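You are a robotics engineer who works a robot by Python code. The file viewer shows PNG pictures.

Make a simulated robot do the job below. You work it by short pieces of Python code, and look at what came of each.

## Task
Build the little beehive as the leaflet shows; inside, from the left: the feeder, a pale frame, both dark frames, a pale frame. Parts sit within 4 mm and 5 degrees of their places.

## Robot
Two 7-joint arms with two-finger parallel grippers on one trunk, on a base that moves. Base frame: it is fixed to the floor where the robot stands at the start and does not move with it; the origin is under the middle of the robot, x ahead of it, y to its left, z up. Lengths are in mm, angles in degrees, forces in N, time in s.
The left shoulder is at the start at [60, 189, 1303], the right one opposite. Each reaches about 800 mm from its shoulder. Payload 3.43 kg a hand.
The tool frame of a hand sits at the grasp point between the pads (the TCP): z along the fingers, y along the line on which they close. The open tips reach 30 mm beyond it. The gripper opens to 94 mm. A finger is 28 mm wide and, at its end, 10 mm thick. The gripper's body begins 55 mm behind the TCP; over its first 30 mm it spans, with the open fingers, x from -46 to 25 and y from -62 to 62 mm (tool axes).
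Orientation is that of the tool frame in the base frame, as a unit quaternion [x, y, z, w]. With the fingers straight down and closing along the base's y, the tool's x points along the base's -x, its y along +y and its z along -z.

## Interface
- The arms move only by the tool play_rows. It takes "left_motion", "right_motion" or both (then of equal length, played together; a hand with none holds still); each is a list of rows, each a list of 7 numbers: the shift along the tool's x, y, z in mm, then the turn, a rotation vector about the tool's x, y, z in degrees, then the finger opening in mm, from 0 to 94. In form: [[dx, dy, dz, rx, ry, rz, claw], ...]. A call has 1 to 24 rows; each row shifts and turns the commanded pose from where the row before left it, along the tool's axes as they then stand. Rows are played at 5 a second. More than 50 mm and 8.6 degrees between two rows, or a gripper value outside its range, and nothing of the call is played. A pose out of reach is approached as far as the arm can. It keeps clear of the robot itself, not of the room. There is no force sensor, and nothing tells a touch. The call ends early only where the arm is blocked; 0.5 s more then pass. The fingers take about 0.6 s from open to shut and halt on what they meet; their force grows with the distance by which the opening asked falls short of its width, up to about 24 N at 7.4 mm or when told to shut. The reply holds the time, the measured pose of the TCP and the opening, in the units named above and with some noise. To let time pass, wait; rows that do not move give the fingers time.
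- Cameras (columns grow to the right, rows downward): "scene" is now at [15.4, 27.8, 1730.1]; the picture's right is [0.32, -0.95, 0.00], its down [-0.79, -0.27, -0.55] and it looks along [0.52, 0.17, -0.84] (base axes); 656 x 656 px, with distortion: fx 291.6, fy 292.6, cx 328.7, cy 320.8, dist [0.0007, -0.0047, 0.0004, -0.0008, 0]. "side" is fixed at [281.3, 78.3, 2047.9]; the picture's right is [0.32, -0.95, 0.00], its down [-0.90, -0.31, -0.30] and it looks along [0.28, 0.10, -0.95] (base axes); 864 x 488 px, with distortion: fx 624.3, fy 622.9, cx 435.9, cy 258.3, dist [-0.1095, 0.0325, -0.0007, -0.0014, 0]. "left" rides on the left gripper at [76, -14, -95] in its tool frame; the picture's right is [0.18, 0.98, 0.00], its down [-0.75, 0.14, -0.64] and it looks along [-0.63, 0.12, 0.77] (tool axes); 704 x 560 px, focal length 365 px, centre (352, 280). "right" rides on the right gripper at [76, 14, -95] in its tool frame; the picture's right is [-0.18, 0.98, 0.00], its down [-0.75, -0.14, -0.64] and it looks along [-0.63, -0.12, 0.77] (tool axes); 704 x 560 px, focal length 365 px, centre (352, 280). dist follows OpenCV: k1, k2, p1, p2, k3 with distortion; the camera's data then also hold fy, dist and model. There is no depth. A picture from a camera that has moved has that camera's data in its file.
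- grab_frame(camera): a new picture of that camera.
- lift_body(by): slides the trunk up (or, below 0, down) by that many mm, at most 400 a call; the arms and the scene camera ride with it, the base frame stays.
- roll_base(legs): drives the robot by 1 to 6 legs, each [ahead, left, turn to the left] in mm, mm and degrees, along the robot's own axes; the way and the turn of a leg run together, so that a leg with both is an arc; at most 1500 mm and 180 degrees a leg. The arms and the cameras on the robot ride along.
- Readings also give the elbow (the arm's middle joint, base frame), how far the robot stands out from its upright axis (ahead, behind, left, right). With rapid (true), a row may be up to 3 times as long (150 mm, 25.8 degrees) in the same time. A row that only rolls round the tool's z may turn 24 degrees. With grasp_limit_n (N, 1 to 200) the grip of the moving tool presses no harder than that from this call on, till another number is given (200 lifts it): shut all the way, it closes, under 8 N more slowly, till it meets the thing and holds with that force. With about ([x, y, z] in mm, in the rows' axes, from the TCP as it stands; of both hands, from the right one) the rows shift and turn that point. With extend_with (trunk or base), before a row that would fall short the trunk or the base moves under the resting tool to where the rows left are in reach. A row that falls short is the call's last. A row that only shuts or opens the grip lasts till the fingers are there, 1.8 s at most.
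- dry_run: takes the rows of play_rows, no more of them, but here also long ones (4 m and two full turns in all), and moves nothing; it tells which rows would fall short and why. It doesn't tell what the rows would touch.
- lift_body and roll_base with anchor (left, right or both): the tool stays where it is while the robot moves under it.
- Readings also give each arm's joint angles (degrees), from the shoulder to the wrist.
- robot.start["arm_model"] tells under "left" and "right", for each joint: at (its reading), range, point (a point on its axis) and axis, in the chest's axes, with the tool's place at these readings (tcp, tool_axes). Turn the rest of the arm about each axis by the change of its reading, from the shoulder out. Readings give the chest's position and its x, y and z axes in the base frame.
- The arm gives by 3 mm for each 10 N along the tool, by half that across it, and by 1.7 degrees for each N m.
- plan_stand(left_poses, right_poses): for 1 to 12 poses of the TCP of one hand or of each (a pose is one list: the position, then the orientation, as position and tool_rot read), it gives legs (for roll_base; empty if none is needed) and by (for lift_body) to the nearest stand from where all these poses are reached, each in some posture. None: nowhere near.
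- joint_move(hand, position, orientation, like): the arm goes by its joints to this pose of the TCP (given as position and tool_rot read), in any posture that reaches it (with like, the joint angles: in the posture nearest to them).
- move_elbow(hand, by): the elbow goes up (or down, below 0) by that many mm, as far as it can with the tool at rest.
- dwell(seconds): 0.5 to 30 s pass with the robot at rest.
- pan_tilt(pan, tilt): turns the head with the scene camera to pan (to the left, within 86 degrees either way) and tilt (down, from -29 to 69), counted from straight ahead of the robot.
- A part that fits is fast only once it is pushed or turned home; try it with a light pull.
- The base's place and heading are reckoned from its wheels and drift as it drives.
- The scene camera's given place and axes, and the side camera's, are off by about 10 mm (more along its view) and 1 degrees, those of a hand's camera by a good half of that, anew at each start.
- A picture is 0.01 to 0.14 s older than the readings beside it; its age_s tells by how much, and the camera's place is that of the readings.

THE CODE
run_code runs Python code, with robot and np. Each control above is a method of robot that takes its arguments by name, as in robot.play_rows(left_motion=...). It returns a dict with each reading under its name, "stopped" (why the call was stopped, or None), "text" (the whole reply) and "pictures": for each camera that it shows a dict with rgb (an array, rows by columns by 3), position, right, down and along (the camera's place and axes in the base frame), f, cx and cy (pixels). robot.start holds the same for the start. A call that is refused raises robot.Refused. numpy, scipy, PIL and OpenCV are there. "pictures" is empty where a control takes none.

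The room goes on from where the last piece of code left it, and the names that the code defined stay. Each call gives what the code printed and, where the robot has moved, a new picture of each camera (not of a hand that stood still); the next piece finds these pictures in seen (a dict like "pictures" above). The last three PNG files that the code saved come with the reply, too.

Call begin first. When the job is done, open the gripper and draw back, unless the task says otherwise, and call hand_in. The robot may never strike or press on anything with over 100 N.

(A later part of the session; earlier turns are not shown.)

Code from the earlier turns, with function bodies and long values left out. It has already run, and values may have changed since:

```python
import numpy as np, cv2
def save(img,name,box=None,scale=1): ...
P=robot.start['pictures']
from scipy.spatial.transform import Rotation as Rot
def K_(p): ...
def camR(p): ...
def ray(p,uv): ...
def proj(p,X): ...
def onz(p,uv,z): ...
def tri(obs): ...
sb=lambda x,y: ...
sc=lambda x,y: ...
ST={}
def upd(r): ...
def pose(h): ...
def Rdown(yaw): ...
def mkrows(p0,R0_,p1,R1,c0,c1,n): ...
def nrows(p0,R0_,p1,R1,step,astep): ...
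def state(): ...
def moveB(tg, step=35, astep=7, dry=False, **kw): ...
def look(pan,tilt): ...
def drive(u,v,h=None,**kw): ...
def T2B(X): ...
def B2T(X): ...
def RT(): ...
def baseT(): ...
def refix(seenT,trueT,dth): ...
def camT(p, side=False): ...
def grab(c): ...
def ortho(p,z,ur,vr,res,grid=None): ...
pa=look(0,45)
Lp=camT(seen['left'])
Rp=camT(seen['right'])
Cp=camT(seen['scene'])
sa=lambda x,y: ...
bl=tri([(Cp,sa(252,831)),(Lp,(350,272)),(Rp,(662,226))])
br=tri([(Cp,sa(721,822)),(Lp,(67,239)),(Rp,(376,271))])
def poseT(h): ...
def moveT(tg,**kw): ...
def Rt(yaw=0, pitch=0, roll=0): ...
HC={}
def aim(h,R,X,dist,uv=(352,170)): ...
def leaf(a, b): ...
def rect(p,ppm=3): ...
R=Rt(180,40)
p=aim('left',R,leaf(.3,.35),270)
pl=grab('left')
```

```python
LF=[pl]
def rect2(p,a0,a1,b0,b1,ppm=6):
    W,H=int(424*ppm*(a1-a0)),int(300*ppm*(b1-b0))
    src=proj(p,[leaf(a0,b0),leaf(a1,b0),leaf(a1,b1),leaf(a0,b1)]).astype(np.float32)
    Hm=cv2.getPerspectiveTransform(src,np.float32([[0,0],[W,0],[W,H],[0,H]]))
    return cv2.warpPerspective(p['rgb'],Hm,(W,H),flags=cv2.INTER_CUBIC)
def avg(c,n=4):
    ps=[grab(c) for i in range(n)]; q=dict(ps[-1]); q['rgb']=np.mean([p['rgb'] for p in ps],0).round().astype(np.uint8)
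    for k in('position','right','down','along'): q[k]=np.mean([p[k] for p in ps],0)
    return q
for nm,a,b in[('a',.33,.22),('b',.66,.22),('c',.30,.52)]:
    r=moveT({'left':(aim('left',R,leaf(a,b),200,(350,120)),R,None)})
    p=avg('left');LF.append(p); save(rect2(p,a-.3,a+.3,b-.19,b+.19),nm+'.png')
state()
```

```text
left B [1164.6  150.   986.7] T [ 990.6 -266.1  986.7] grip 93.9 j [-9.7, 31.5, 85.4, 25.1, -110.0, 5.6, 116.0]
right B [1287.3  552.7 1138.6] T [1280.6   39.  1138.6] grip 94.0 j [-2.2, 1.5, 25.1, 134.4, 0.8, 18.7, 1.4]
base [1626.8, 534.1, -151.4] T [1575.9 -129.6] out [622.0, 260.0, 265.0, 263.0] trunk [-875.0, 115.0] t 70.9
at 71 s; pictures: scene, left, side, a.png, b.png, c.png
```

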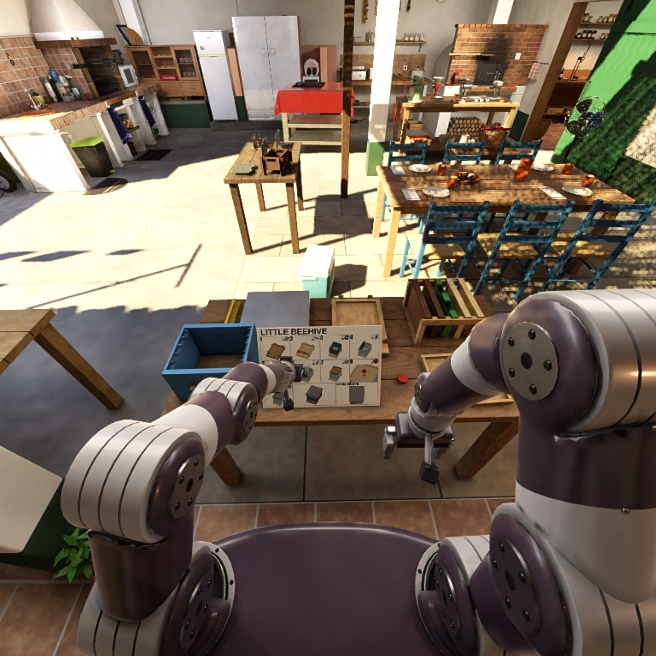

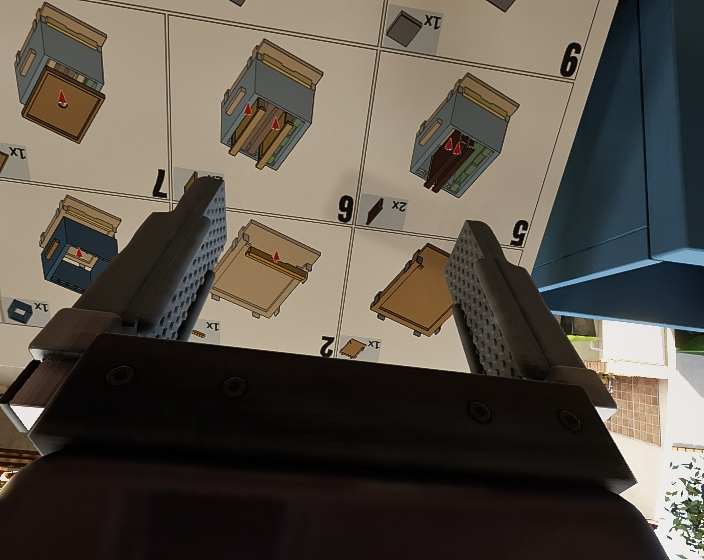

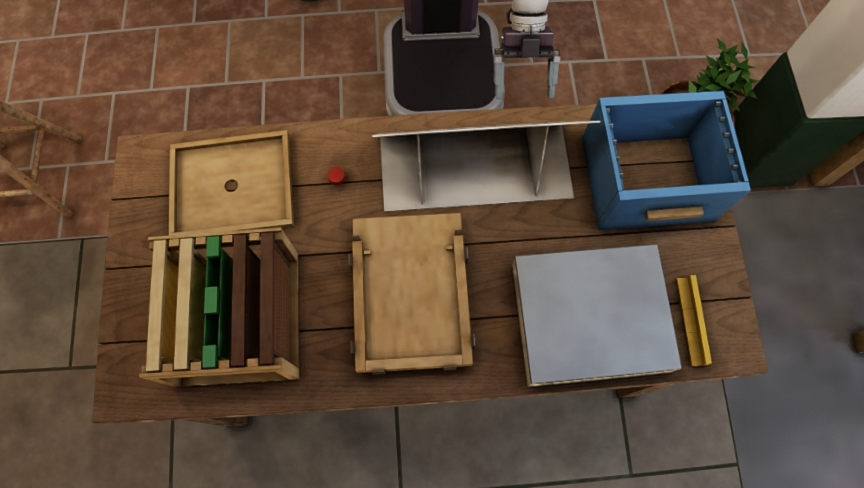

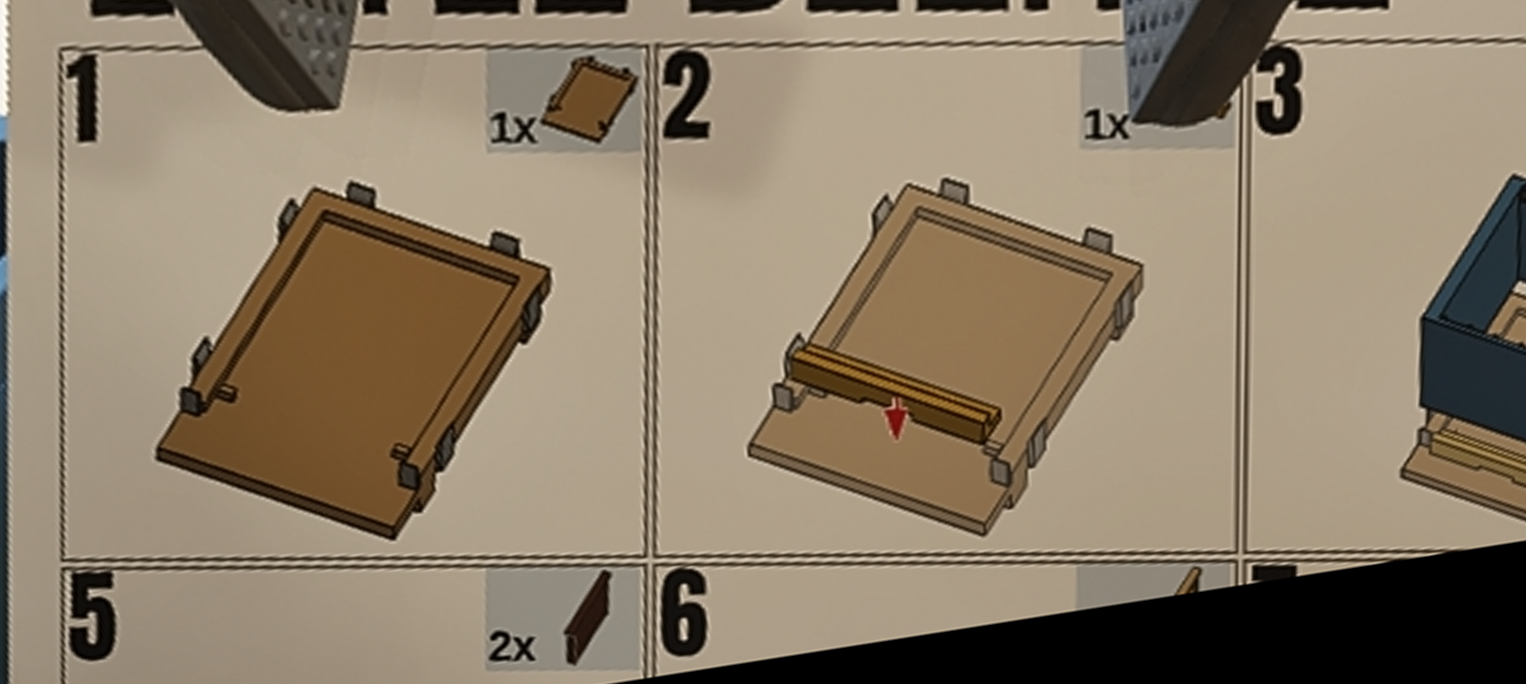

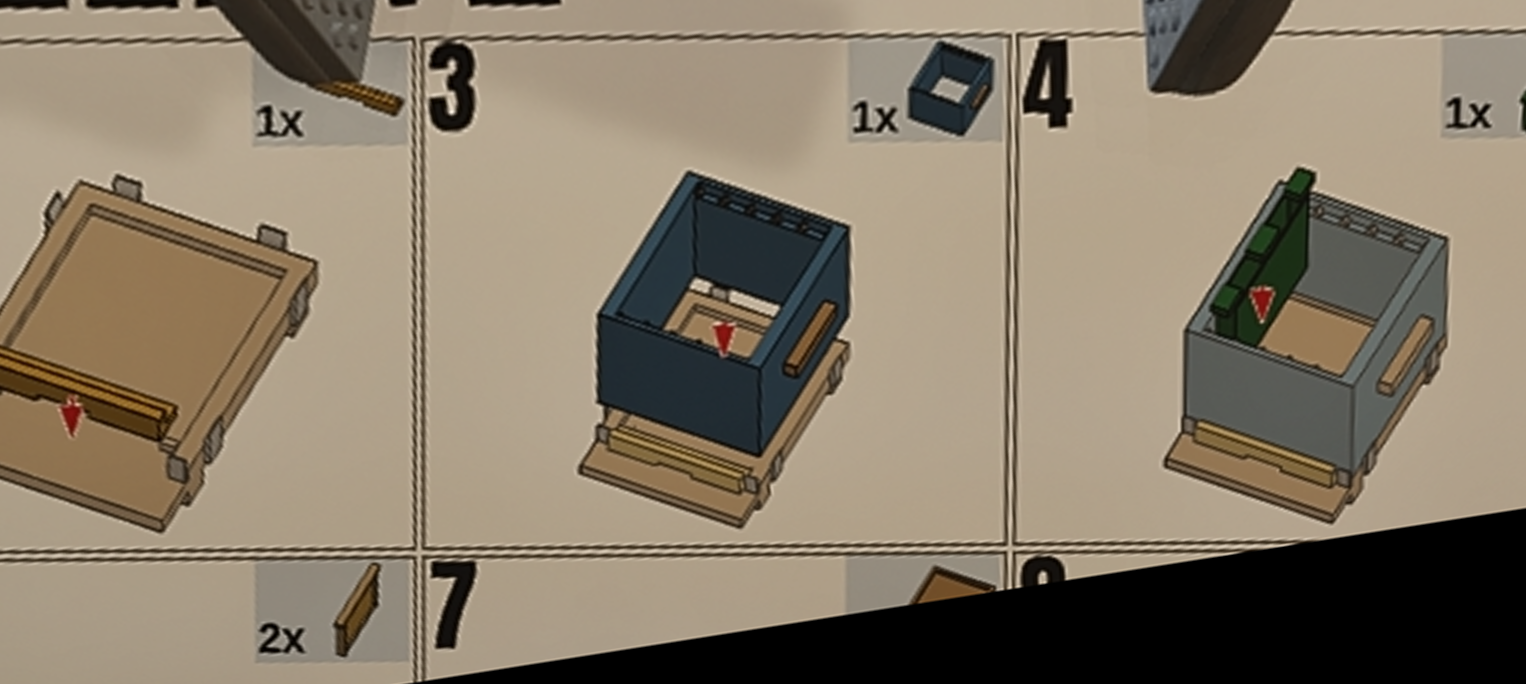

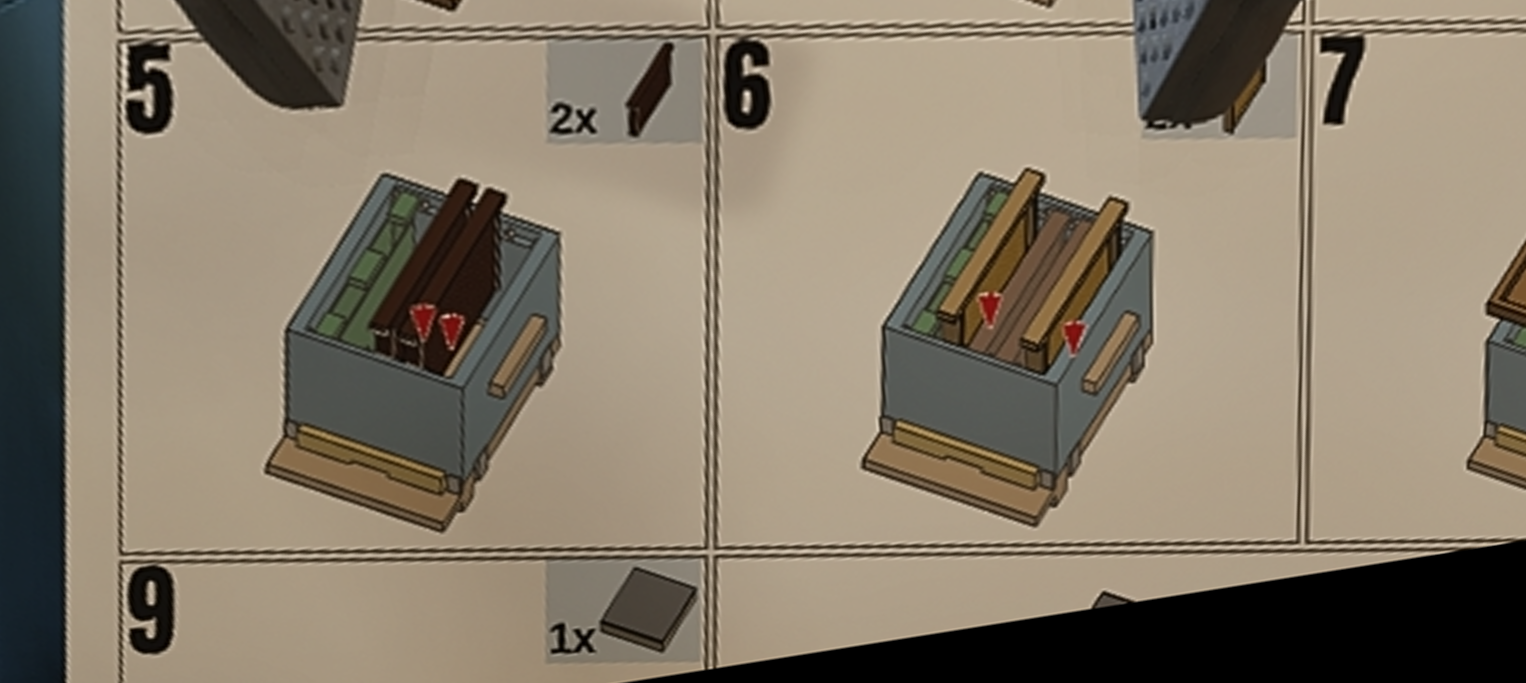

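```python
r=moveT({'left':([1080,-260,1100],R,None)})
r=upd(robot.lift_body(by=-120))
for nm,a,b in[('a',.72,.52),('b',.70,.82),('c',.32,.82)]:
    r=moveT({'left':(aim('left',R,leaf(a,b),205,(350,120)),R,None)})
    p=avg('left');LF.append(p); save(rect2(p,a-.32,a+.32,b-.19,b+.19),nm+'.png')
state()
```

```text
left B [1203.4  179.6  911.9] T [1038.6 -257.   911.9] grip 93.9 j [-12.1, 13.0, 88.9, 46.0, -138.9, 9.8, 147.2]
right B [1287.5  552.3 1018.5] T [1280.6   38.6 1018.5] grip 94.0 j [-2.2, -2.9, 35.0, 128.6, 0.8, 19.0, 1.4]
base [1626.8, 534.1, -151.4] T [1575.9 -129.6] out [574.0, 260.0, 267.0, 263.0] trunk [-765.0, 225.0] t 78.8
at 79 s; pictures: scene, right, left, side, a.png, b.png, c.png
```

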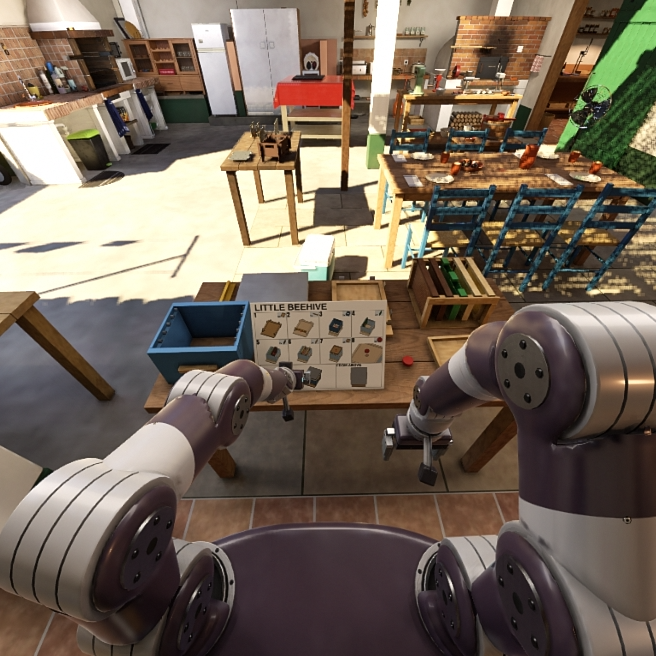

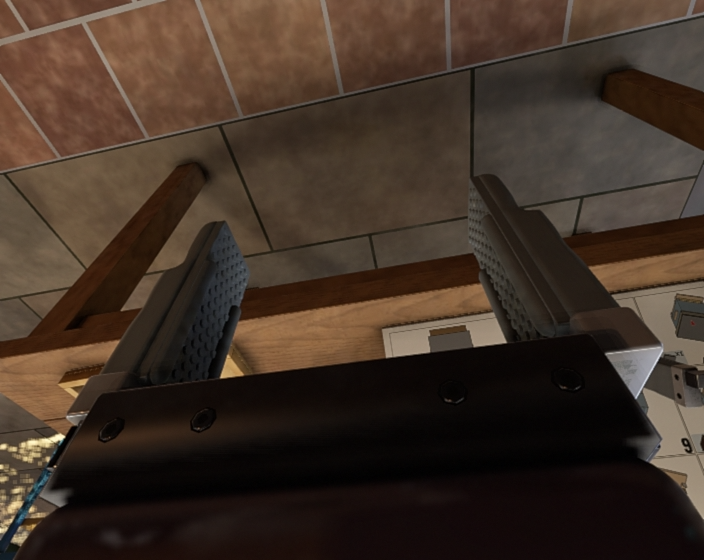

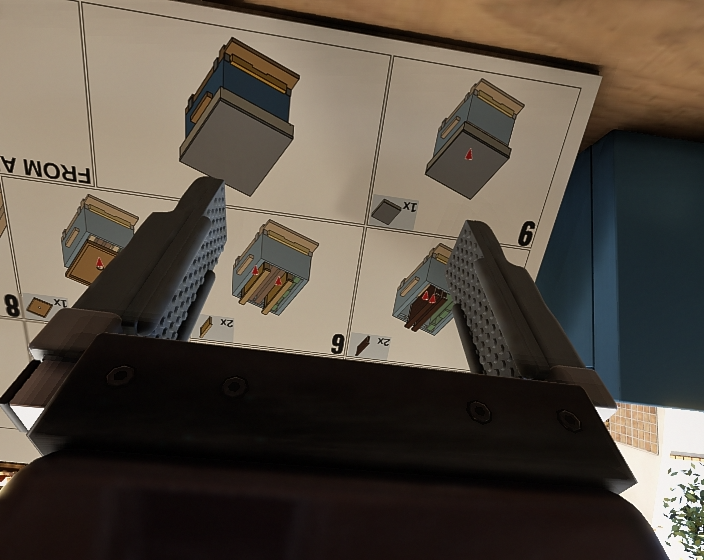

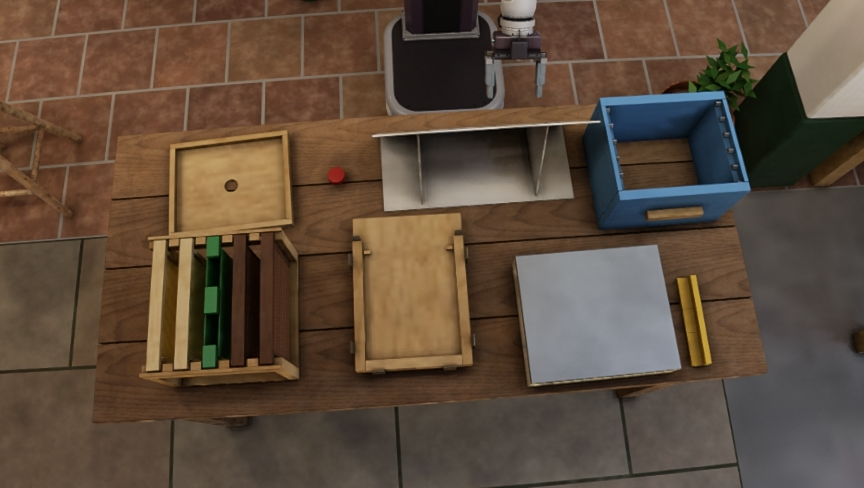

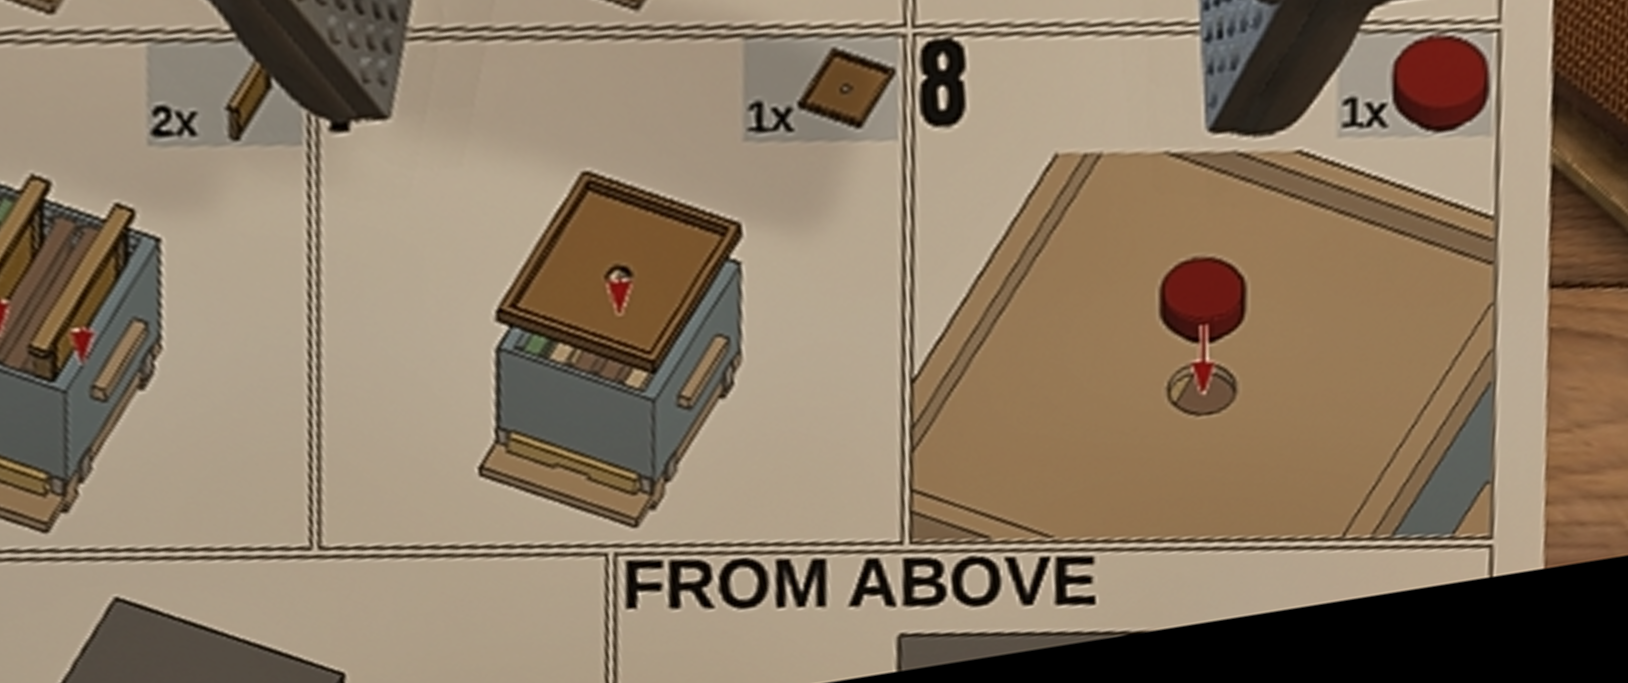

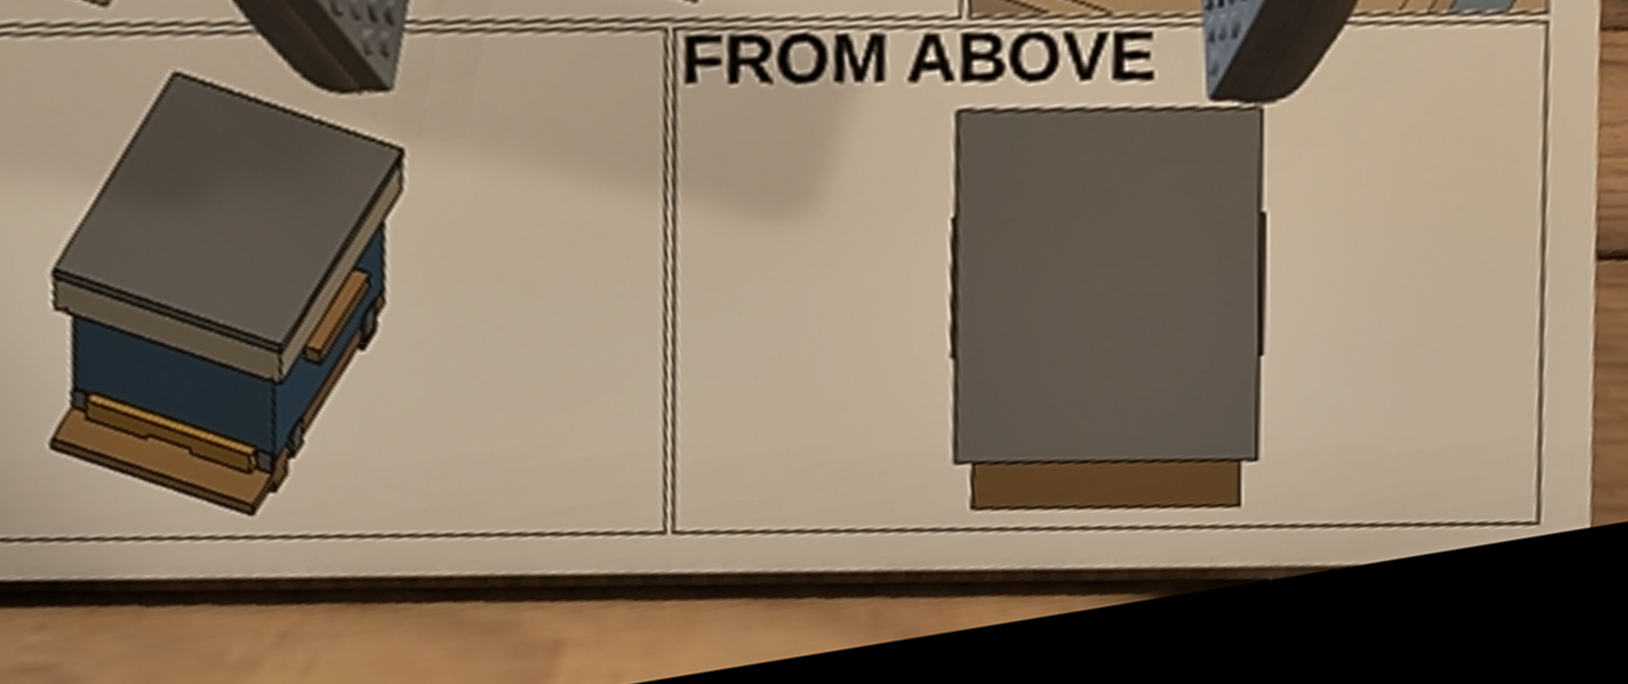

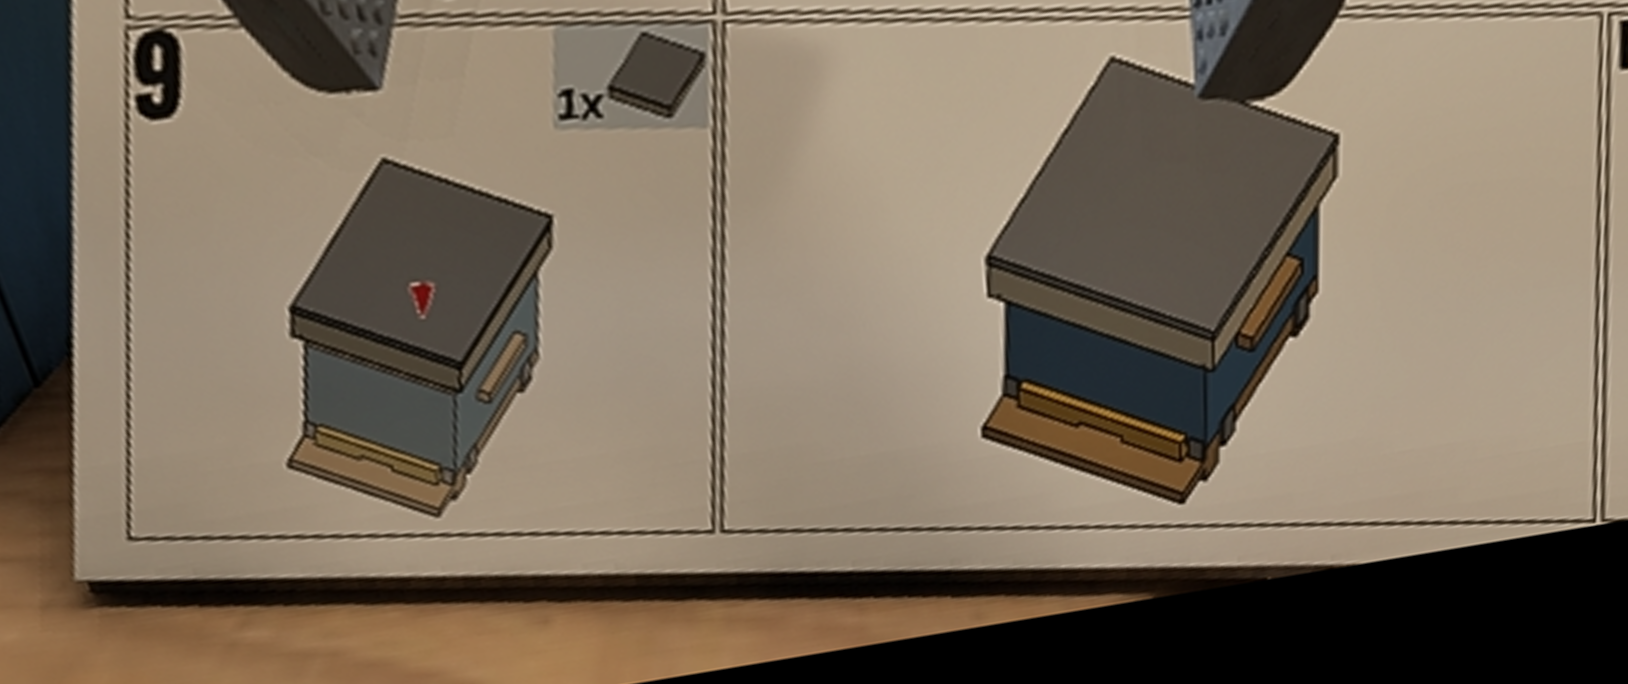

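```python
def shot(h,n=2):
    ps=[];Ps=[];Q=[]
    for i in range(n):
        r=upd(robot.grab_frame(camera=h)); ps.append(r['pictures'][h])
    q=dict(ps[-1]); q['rgb']=np.mean([p['rgb'] for p in ps],0).round().astype(np.uint8)
    for k in('position','right','down','along'): q[k]=np.mean([p[k] for p in ps],0)
    return camT(q,h=='side')
r=robot.grab_frame(camera='left'); print(r.keys()); print(r['text'][:300]); print({k:np.array(v).tolist() for k,v in r['pictures']['left'].items() if k!='rgb'})
CAL={'left':[],'right':[]}
r=moveT({'left':([1100,-257,1000],R,None)})
confs=[(180,40,0,.45,.5,330),(180,25,30,.45,.6,320),(205,40,0,.5,.5,320),(180,55,-30,.45,.45,320),(155,40,0,.45,.5,320),(180,30,-60,.45,.55,300),(180,45,55,.45,.5,300),(180,15,0,.45,.7,340),(195,55,20,.4,.4,270),(180,40,0,.45,.5,260)]
for y,pi,ro,a,b,d in confs:
    Rr=Rt(y,pi,ro); p=aim('left',Rr,leaf(a,b),d)
    print(p,(p-leaf(.5,.5))@np.array([.866,0,.5]))
```

```text
dict_keys(['stopped', 'text', 'taken', 'pictures'])
taken
{'position': [1303.1, 245.7, 936.6], 'right': [0.5656, -0.8157, -0.1218], 'down': [-0.0823, -0.2029, 0.9758], 'along': [-0.8206, -0.5418, -0.1819], 'f': 364.7, 'cx': 352.0, 'cy': 280.0, 'age_s': 0.03}
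[1110.  -189.7 1030.3] 214.73025002602031
[1077.4 -214.6 1039.3] 190.9717357203595
[1080.8 -100.5 1025.7] 187.15043337903654
[1113.3 -168.3 1000.7] 202.8024446150158
[1089.6 -261.  1025.7] 194.74837988241697
[1046.  -160.7 1040.9] 164.61178702566144
[1085.1 -228.  1011. ] 183.49224519304045
[1076.5 -187.  1048.3] 194.73596534602638
[1060.8 -189.4  993.9] 153.90948236404628
[1047.9 -194.9  998.4] 145.0057605781152
at 80 s; pictures: scene, left, side
```

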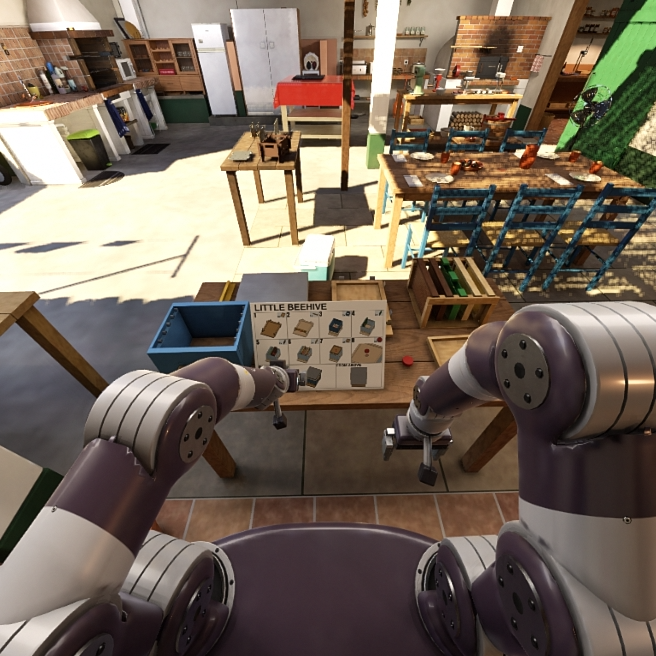

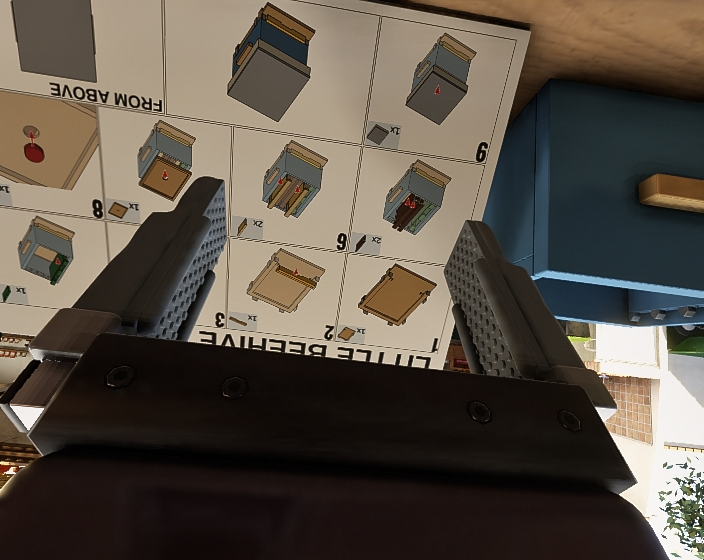

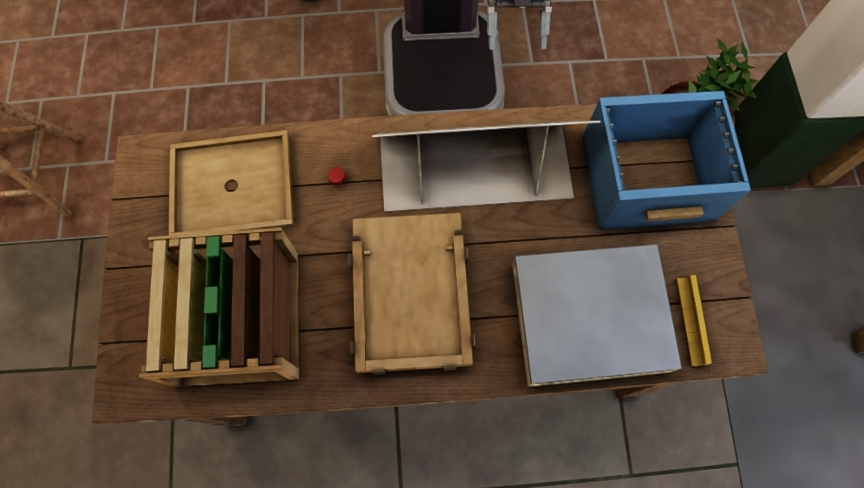

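```python
def runcal(h,confs):
    for y,pi,ro,a,b,d in confs:
        Rr=Rt(y,pi,ro); p=aim(h,Rr,leaf(a,b),d)
        r=moveT({h:(p,Rr,None)})
        upd(robot.dwell(seconds=.5))
        s=shot(h,3); CAL[h].append(s)
        pp,RR=poseT(h); print(h,pp-p,round(np.degrees((RR.inv()*Rr).magnitude()),2),ST[h+'_joint angles'])
runcal('left',confs)
moveT({'left':([1270,-340,1020],Rt(180),None)})
confsR=[(360-y,pi,-ro,1.1-a,b,d) for y,pi,ro,a,b,d in confs]
runcal('right',confsR)
moveT({'right':([1280,50,1020],Rt(180),None)})
state()
for h in CAL:
    save(np.vstack([np.hstack([cv2.resize(s['rgb'][:360],None,fx=.45,fy=.45,interpolation=cv2.INTER_AREA) for s in CAL[h][i:i+5]]) for i in(0,5)]),h+'.png')
```

```text
left [ 0.7 -1.3  1.2] 0.3 [-26.9, -4.9, 65.6, 89.1, -113.6, 17.2, 133.9]
left [-2.4  2.8 -1. ] 0.3 [-18.7, 39.8, -10.7, 120.6, -47.7, 9.1, 32.7]
left [-0.6  1.2 -0.2] 0.19 [-42.6, 46.6, -1.6, 103.3, -73.1, 37.7, 128.4]
left [-2.1  5.5  3.9] 2.89 [-35.6, -11.9, 84.3, 77.0, -118.8, 32.3, 173.6]
left [ 12.8  68.9 -15.6] 35.66 [-25.0, -18.8, 86.9, 79.1, -140.2, 20.6, 171.3]
left [ 0.9 -0.7  0.6] 0.23 [-25.0, 29.1, 14.7, 98.8, -50.7, 14.4, 129.9]
left [ 1.6 -1.  -1.6] 0.24 [-19.7, 4.3, 56.4, 96.2, -147.2, 23.9, 107.4]
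left [-1.2  0.3  0.1] 0.32 [-20.6, 39.7, -8.4, 108.5, -10.4, 25.9, 27.6]
left [1.1 1.1 1.3] 0.2 [-32.4, 33.2, 29.0, 102.9, -124.6, 45.5, 144.8]
left [-0.4 -1.5 -0.2] 0.34 [-22.1, 27.0, 29.5, 99.4, -136.2, 18.9, 153.7]
right [ 0.9 -1.8  1.4] 0.12 [-31.9, -7.6, 69.9, 80.7, -84.7, 21.0, 111.6]
right [-1.6  0.1 -0.5] 0.23 [-21.6, 29.3, 9.1, 108.5, -46.3, 13.7, 37.0]
right [0.  1.5 0.1] 0.34 [-44.3, 33.6, 28.9, 76.8, -60.8, 44.2, 117.8]
right [ 0.6 -1.7  0.5] 0.26 [-39.5, -9.5, 94.2, 63.2, -111.8, 35.9, 173.2]
right [  9.7 -44.4 -12.1] 23.07 [-21.5, -18.4, 91.4, 73.1, -152.1, 15.1, 171.9]
right [-0.3  2.1  0.9] 0.21 [-27.8, 29.1, 20.0, 91.8, -50.1, 18.9, 134.6]
right [ 1.5 -0.2 -1.6] 0.51 [-25.2, 10.9, 49.9, 97.8, -134.8, 27.7, 103.4]
right [-1.9 -1.2  1.4] 0.26 [-23.1, 37.7, -2.9, 103.6, -13.0, 28.5, 35.5]
right [ 2.1  0.4 -1.5] 0.23 [-36.0, 36.0, 28.8, 97.4, -114.1, 45.9, 139.8]
right [-1.2  1.   0.8] 0.25 [-25.5, 28.8, 29.3, 97.0, -123.8, 20.9, 147.2]
left B [1448.5  207.8 1019.2] T [1270.3 -341.6 1019.2] grip 93.9 j [3.1, 21.2, 0.0, 143.6, 1.3, 14.9, -6.6]
right B [1281.2  560.7 1019.7] T [1278.8   48.9 1019.7] grip 94.0 j [0.3, 18.4, 0.9, 147.9, 1.3, 12.8, 0.6]
base [1626.8, 534.1, -151.4] T [1575.9 -129.6] out [360.0, 260.0, 265.0, 263.0] trunk [-763.0, 227.0] t 136.6
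at 137 s; pictures: scene, right, left, side, left.png, right.png
```

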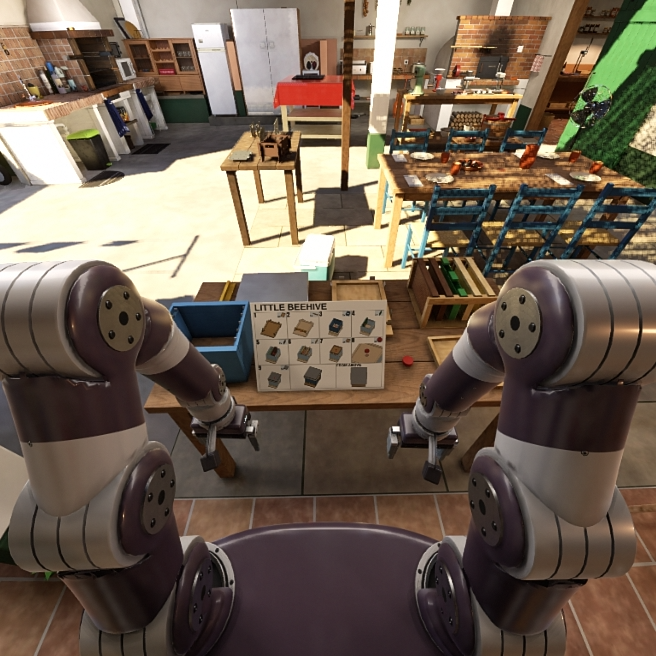

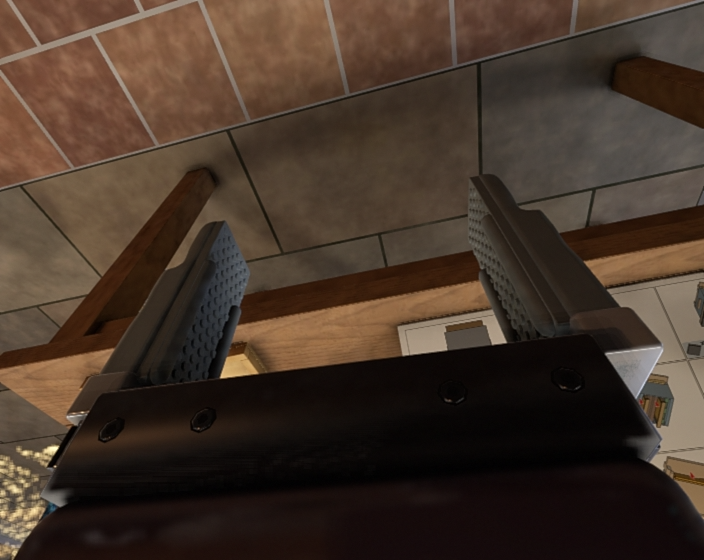

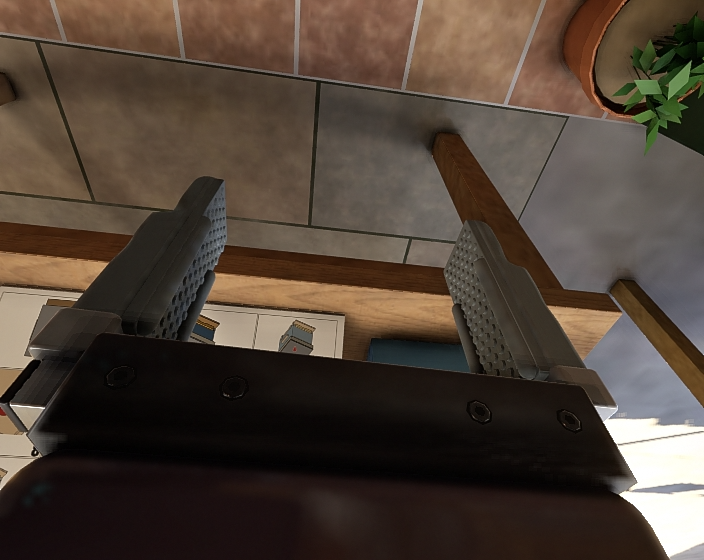

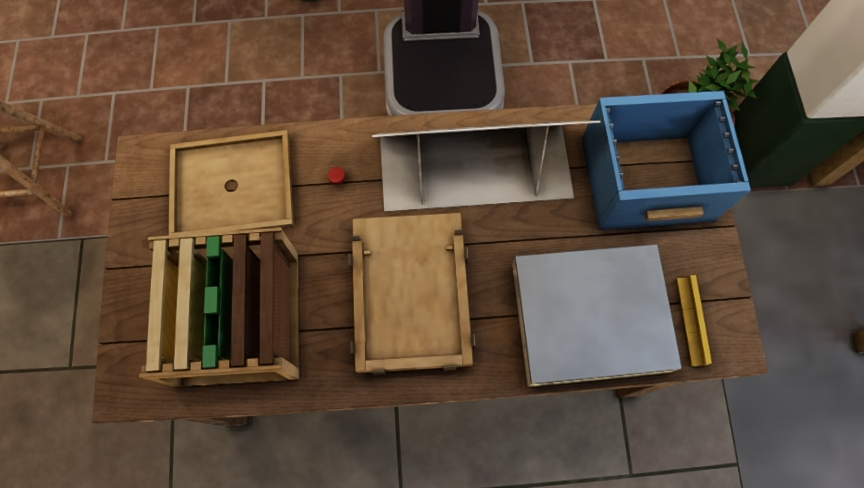

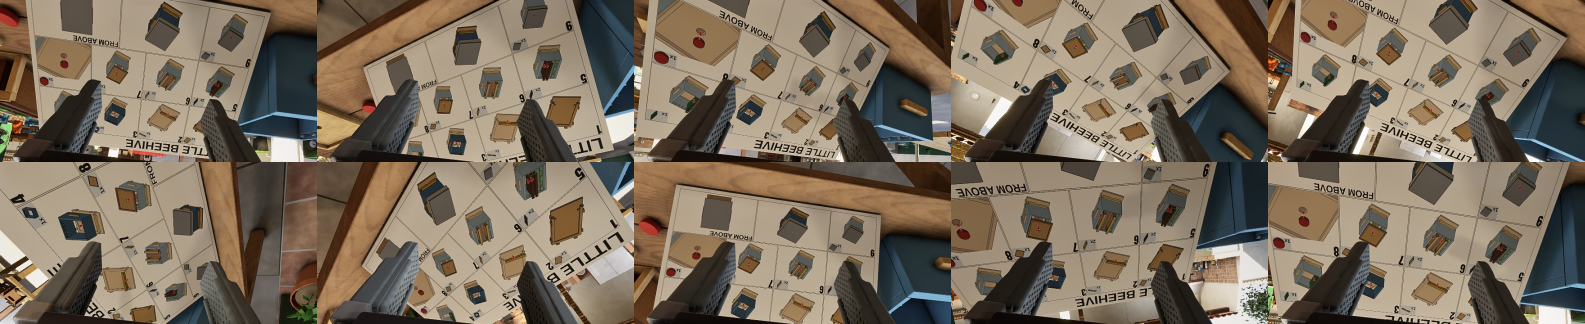

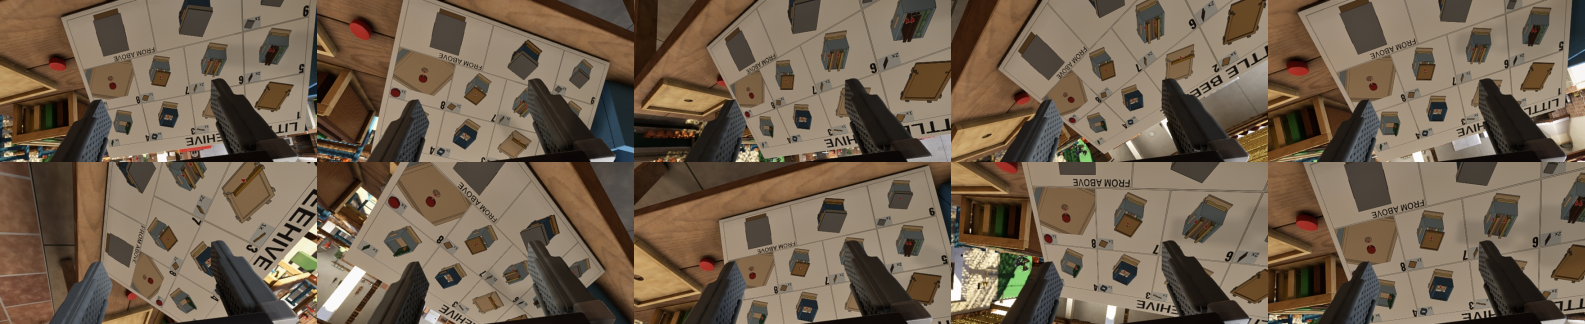

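```python
MASK={}
m=np.full((560,704),255,np.uint8)
cv2.fillPoly(m,[np.array([[0,350],[25,320],[70,295],[145,205],[175,200],[195,168],[232,170],[235,260],[200,335],[455,355],[438,260],[462,212],[495,215],[535,265],[590,360],[625,400],[704,400],[704,560],[0,560]])],0); MASK['left']=m
m=np.full((560,704),255,np.uint8)
cv2.fillPoly(m,[np.array([[0,400],[70,370],[160,262],[200,215],[235,212],[258,265],[232,370],[495,335],[462,240],[462,170],[500,165],[548,205],[615,300],[670,340],[704,340],[704,560],[0,560]])],0); MASK['right']=m
PPM=1.6;W_,H_=int(424*PPM),int(300*PPM)
def Hleaf(p):
    src=proj(p,[leaf(0,-.1),leaf(1,-.1),leaf(1,.95),leaf(0,.95)]).astype(np.float32)
    return cv2.getPerspectiveTransform(src,np.float32([[0,0],[W_,0],[W_,H_],[0,H_]]))
VS=[(h,s) for h in CAL for s in CAL[h]]+[('left',s) for s in LF]
RE=[]
for h,s in VS:
    Hm=Hleaf(s); g=cv2.cvtColor(s['rgb'],cv2.COLOR_RGB2GRAY)
    RE.append((Hm,cv2.warpPerspective(g,Hm,(W_,H_),flags=cv2.INTER_CUBIC),cv2.warpPerspective(MASK[h],Hm,(W_,H_),flags=cv2.INTER_NEAREST)))
tracks=[];hw=14;sw=22
taken=[]
for ref in(0,10,7,17,9,19,6):
    Hm,g,mk=RE[ref]; me=cv2.erode(mk,np.ones((2*hw+5,2*hw+5),np.uint8),borderValue=0)
    for t in taken: cv2.circle(me,t,18,0,-1)
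    pts=cv2.goodFeaturesToTrack(g,100,.05,22,mask=me,blockSize=9)
    if pts is None: continue
    for x,y in pts[:,0].astype(int):
        T=g[y-hw:y+hw+1,x-hw:x+hw+1]; ob={}
        for i,(Hi,gi,mi) in enumerate(RE):
            x0,y0=max(0,x-hw-sw),max(0,y-hw-sw)
            S=gi[y0:y+hw+sw+1,x0:x+hw+sw+1]; c=cv2.matchTemplate(S,T,cv2.TM_CCOEFF_NORMED)
            _,mx,_,(a,b)=cv2.minMaxLoc(c)
            if mx<.85 or a in(0,c.shape[1]-1) or b in(0,c.shape[0]-1): continue
            if mi[y0+b:y0+b+2*hw+1,x0+a:x0+a+2*hw+1].min()==0: continue
            dx=.5*(c[b,a-1]-c[b,a+1])/(c[b,a-1]-2*c[b,a]+c[b,a+1]);dy=.5*(c[b-1,a]-c[b+1,a])/(c[b-1,a]-2*c[b,a]+c[b+1,a])
            q=np.linalg.inv(Hi)@np.array([x0+a+hw+dx,y0+b+hw+dy,1]); ob[i]=q[:2]/q[2]
        if len(ob)>=6: tracks.append(ob); taken.append((int(x),int(y)))
print(len(tracks),sum(map(len,tracks)))
oi=np.array([i for t in tracks for i in t]);oj=np.array([j for j,t in enumerate(tracks) for i in t]);ouv=np.array([t[i] for t in tracks for i in t])
X0=np.array([tri([(VS[i][1],t[i]) for i in t])[0] for t in tracks])
Cp_=np.array([s['position'] for h,s in VS]);CR_=np.array([camR(s) for h,s in VS]);hi=np.array([0 if h=='left' else 1 for h,s in VS])
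from scipy.sparse import lil_matrix
nV=len(VS)
def resid(x,fit_f):
    he=x[:12].reshape(2,6);ff=x[12:14];pv=x[14:14+6*nV].reshape(nV,6);X=x[14+6*nV:].reshape(-1,3)
    d=he[hi]+pv
    Rm=CR_@Rot.from_rotvec(np.radians(d[:,3:])).as_matrix();C=Cp_+np.einsum('nij,nj->ni',CR_,d[:,:3])
    c=np.einsum('nji,nj->ni',Rm[oi],X[oj]-C[oi]);f=(364.7+ff)[hi[oi]]
    uv=c[:,:2]/c[:,2:]*f[:,None]+[352,280]
    return np.r_[((uv-ouv)/.4).ravel(),(pv/[.4,.4,.4,.1,.1,.1]).ravel(),(he/[6,6,6,1,1,1]).ravel(),ff/(5 if fit_f else .01)]
x0=np.r_[np.zeros(14+6*nV),X0.ravel()]
J=lil_matrix((len(resid(x0,1)),len(x0)),dtype=int)
for k in range(len(oi)):
    J[2*k:2*k+2,:14]=1;J[2*k:2*k+2,14+6*oi[k]:20+6*oi[k]]=1;J[2*k:2*k+2,14+6*nV+3*oj[k]:17+6*nV+3*oj[k]]=1
b=2*len(oi)
for k in range(6*nV):J[b+k,14+k]=1
for k in range(14):J[b+6*nV+k,k]=1
def gn(fun,x,J,it=8):
    from scipy.optimize._numdiff import approx_derivative,group_columns
    import scipy.sparse as sp
    gr=group_columns(J)
    for i in range(it):
        r_=fun(x);A=approx_derivative(fun,x,method='2-point',abs_step=1e-4,sparsity=(J,gr))
        w=1/np.sqrt(1+(r_/2)**2) if i>1 else np.ones_like(r_)
        A=sp.diags(w)@A;Hh=(A.T@A).toarray();x=x-np.linalg.solve(Hh+1e-9*np.eye(len(x)),A.T@(w*r_))
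    return x,np.sqrt(np.diag(np.linalg.inv(Hh)))
np.set_printoptions(precision=2)
SOL={}
for ff in(0,1):
    x,sd=gn(lambda x:resid(x,ff),x0.copy(),J); SOL[ff]=x
    rr=resid(x,ff);print('rms px',np.sqrt(np.mean(rr[:b]**2))*.4,np.median(np.abs(rr[:b]))*.4)
    print(x[:12].reshape(2,6),x[12:14]);print('sd',sd[:14]);print('view rms',np.sqrt((x[14:14+6*nV].reshape(nV,6)**2).mean(0)))
```

```text
170 2248
rms px 0.779740432832642 0.06077681515031941
[[ 2.84  1.86 -5.55  0.41  0.14  0.27]
 [ 0.06  0.78 -3.5   0.07  0.3   0.21]] [0. 0.]
sd [0.31 0.41 0.52 0.05 0.06 0.06 0.34 0.43 0.55 0.06 0.06 0.07 0.01 0.01]
view rms [0.46 0.53 0.55 0.04 0.04 0.05]
rms px 0.7787805806756176 0.059964624799363264
[[ 2.83  1.75 -5.91  0.39  0.15  0.27]
 [ 0.11  0.69 -3.77  0.06  0.3   0.21]] [0.66 0.52]
sd [0.32 0.41 0.57 0.05 0.06 0.07 0.34 0.43 0.62 0.06 0.06 0.07 0.38 0.39]
view rms [0.47 0.53 0.56 0.05 0.05 0.05]
at 137 s; pictures: none, as the robot has not moved
```

```python
HE={'left':SOL[0][:6].copy(),'right':SOL[0][6:12].copy()}
def corr(p,h):
    if h not in HE or p.get('corr'): return p
    q=dict(p);M=camR(p);q['position']=np.array(p['position'])+M@HE[h][:3];M=M@Rot.from_rotvec(np.radians(HE[h][3:])).as_matrix()
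    q['right'],q['down'],q['along']=M.T;q['corr']=True;return q
def shot(h,n=3):
    ps=[robot.grab_frame(camera=h)['pictures'][h] for i in range(n)]
    q=dict(ps[-1]); q['rgb']=np.mean([p['rgb'] for p in ps],0).round().astype(np.uint8)
    for k in('position','right','down','along'): q[k]=np.mean([p[k] for p in ps],0)
    return corr(camT(q,h=='side'),h)
for h in CAL: CAL[h]=[corr(s,h) for s in CAL[h]]
def err(h,p,R):
    pp,RR=poseT(h); return np.array(p)-pp,np.degrees((R*RR.inv()).as_rotvec())
def go(h,p=None,R=None,c=None,fine=0,**kw):
    return go2({h:(p,R,c)},fine,**kw)
def go2(tg,fine=0,**kw):
    tg={h:(poseT(h)[0] if p is None else np.array(p,float),poseT(h)[1] if R is None else R,c) for h,(p,R,c) in tg.items()}
    r=moveT(tg,**kw)
    if kw.get('dry'): return r
    for i in range(fine+1):
        E={h:err(h,*tg[h][:2]) for h in tg}
        ep=max(np.linalg.norm(e[0]) for e in E.values());ea=max(np.linalg.norm(e[1]) for e in E.values())
        if r['stopped'] or ep>8 or ea>3:
            print('SHORT',E,r['text'][:300]); raise RuntimeError('move fell short')
        if i==fine or (ep<.5 and ea<.25): break
        r=moveT(tg,**kw)
    return r
upd(robot.lift_body(by=100))
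go('left',[1200,-480,1130],Rt(180,0))
V=[]
for p,Rr in[([1130,-530,1130],Rt(180,10)),([1090,-470,1130],Rt(190,15))]:
    go('left',p,Rr,dry=True)
    go('left',p,Rr);V.append(shot('left'))
save(V[0]['rgb'][::-1,::-1][170:],'a.png',None,2);save(V[1]['rgb'][::-1,::-1][170:],'b.png',None,2)
state()
```

```text
every row is in reach
every row is in reach
left B [1344.8   12.2 1131.4] T [1090.03 -470.01 1131.4 ] grip 93.9 j [18.1, 39.9, -7.8, 112.1, 6.9, 20.7, -16.4]
right B [1281.4  560.1 1120.9] T [1278.67   48.28 1120.9 ] grip 94.0 j [0.3, 15.3, 5.6, 145.4, 0.8, 13.6, 1.1]
base [1626.8, 534.1, -151.4] T [1575.87 -129.62] out [528.0, 260.0, 386.0, 263.0] trunk [-863.0, 127.0] t 142.8
at 143 s; pictures: scene, right, left, side, a.png, b.png
```

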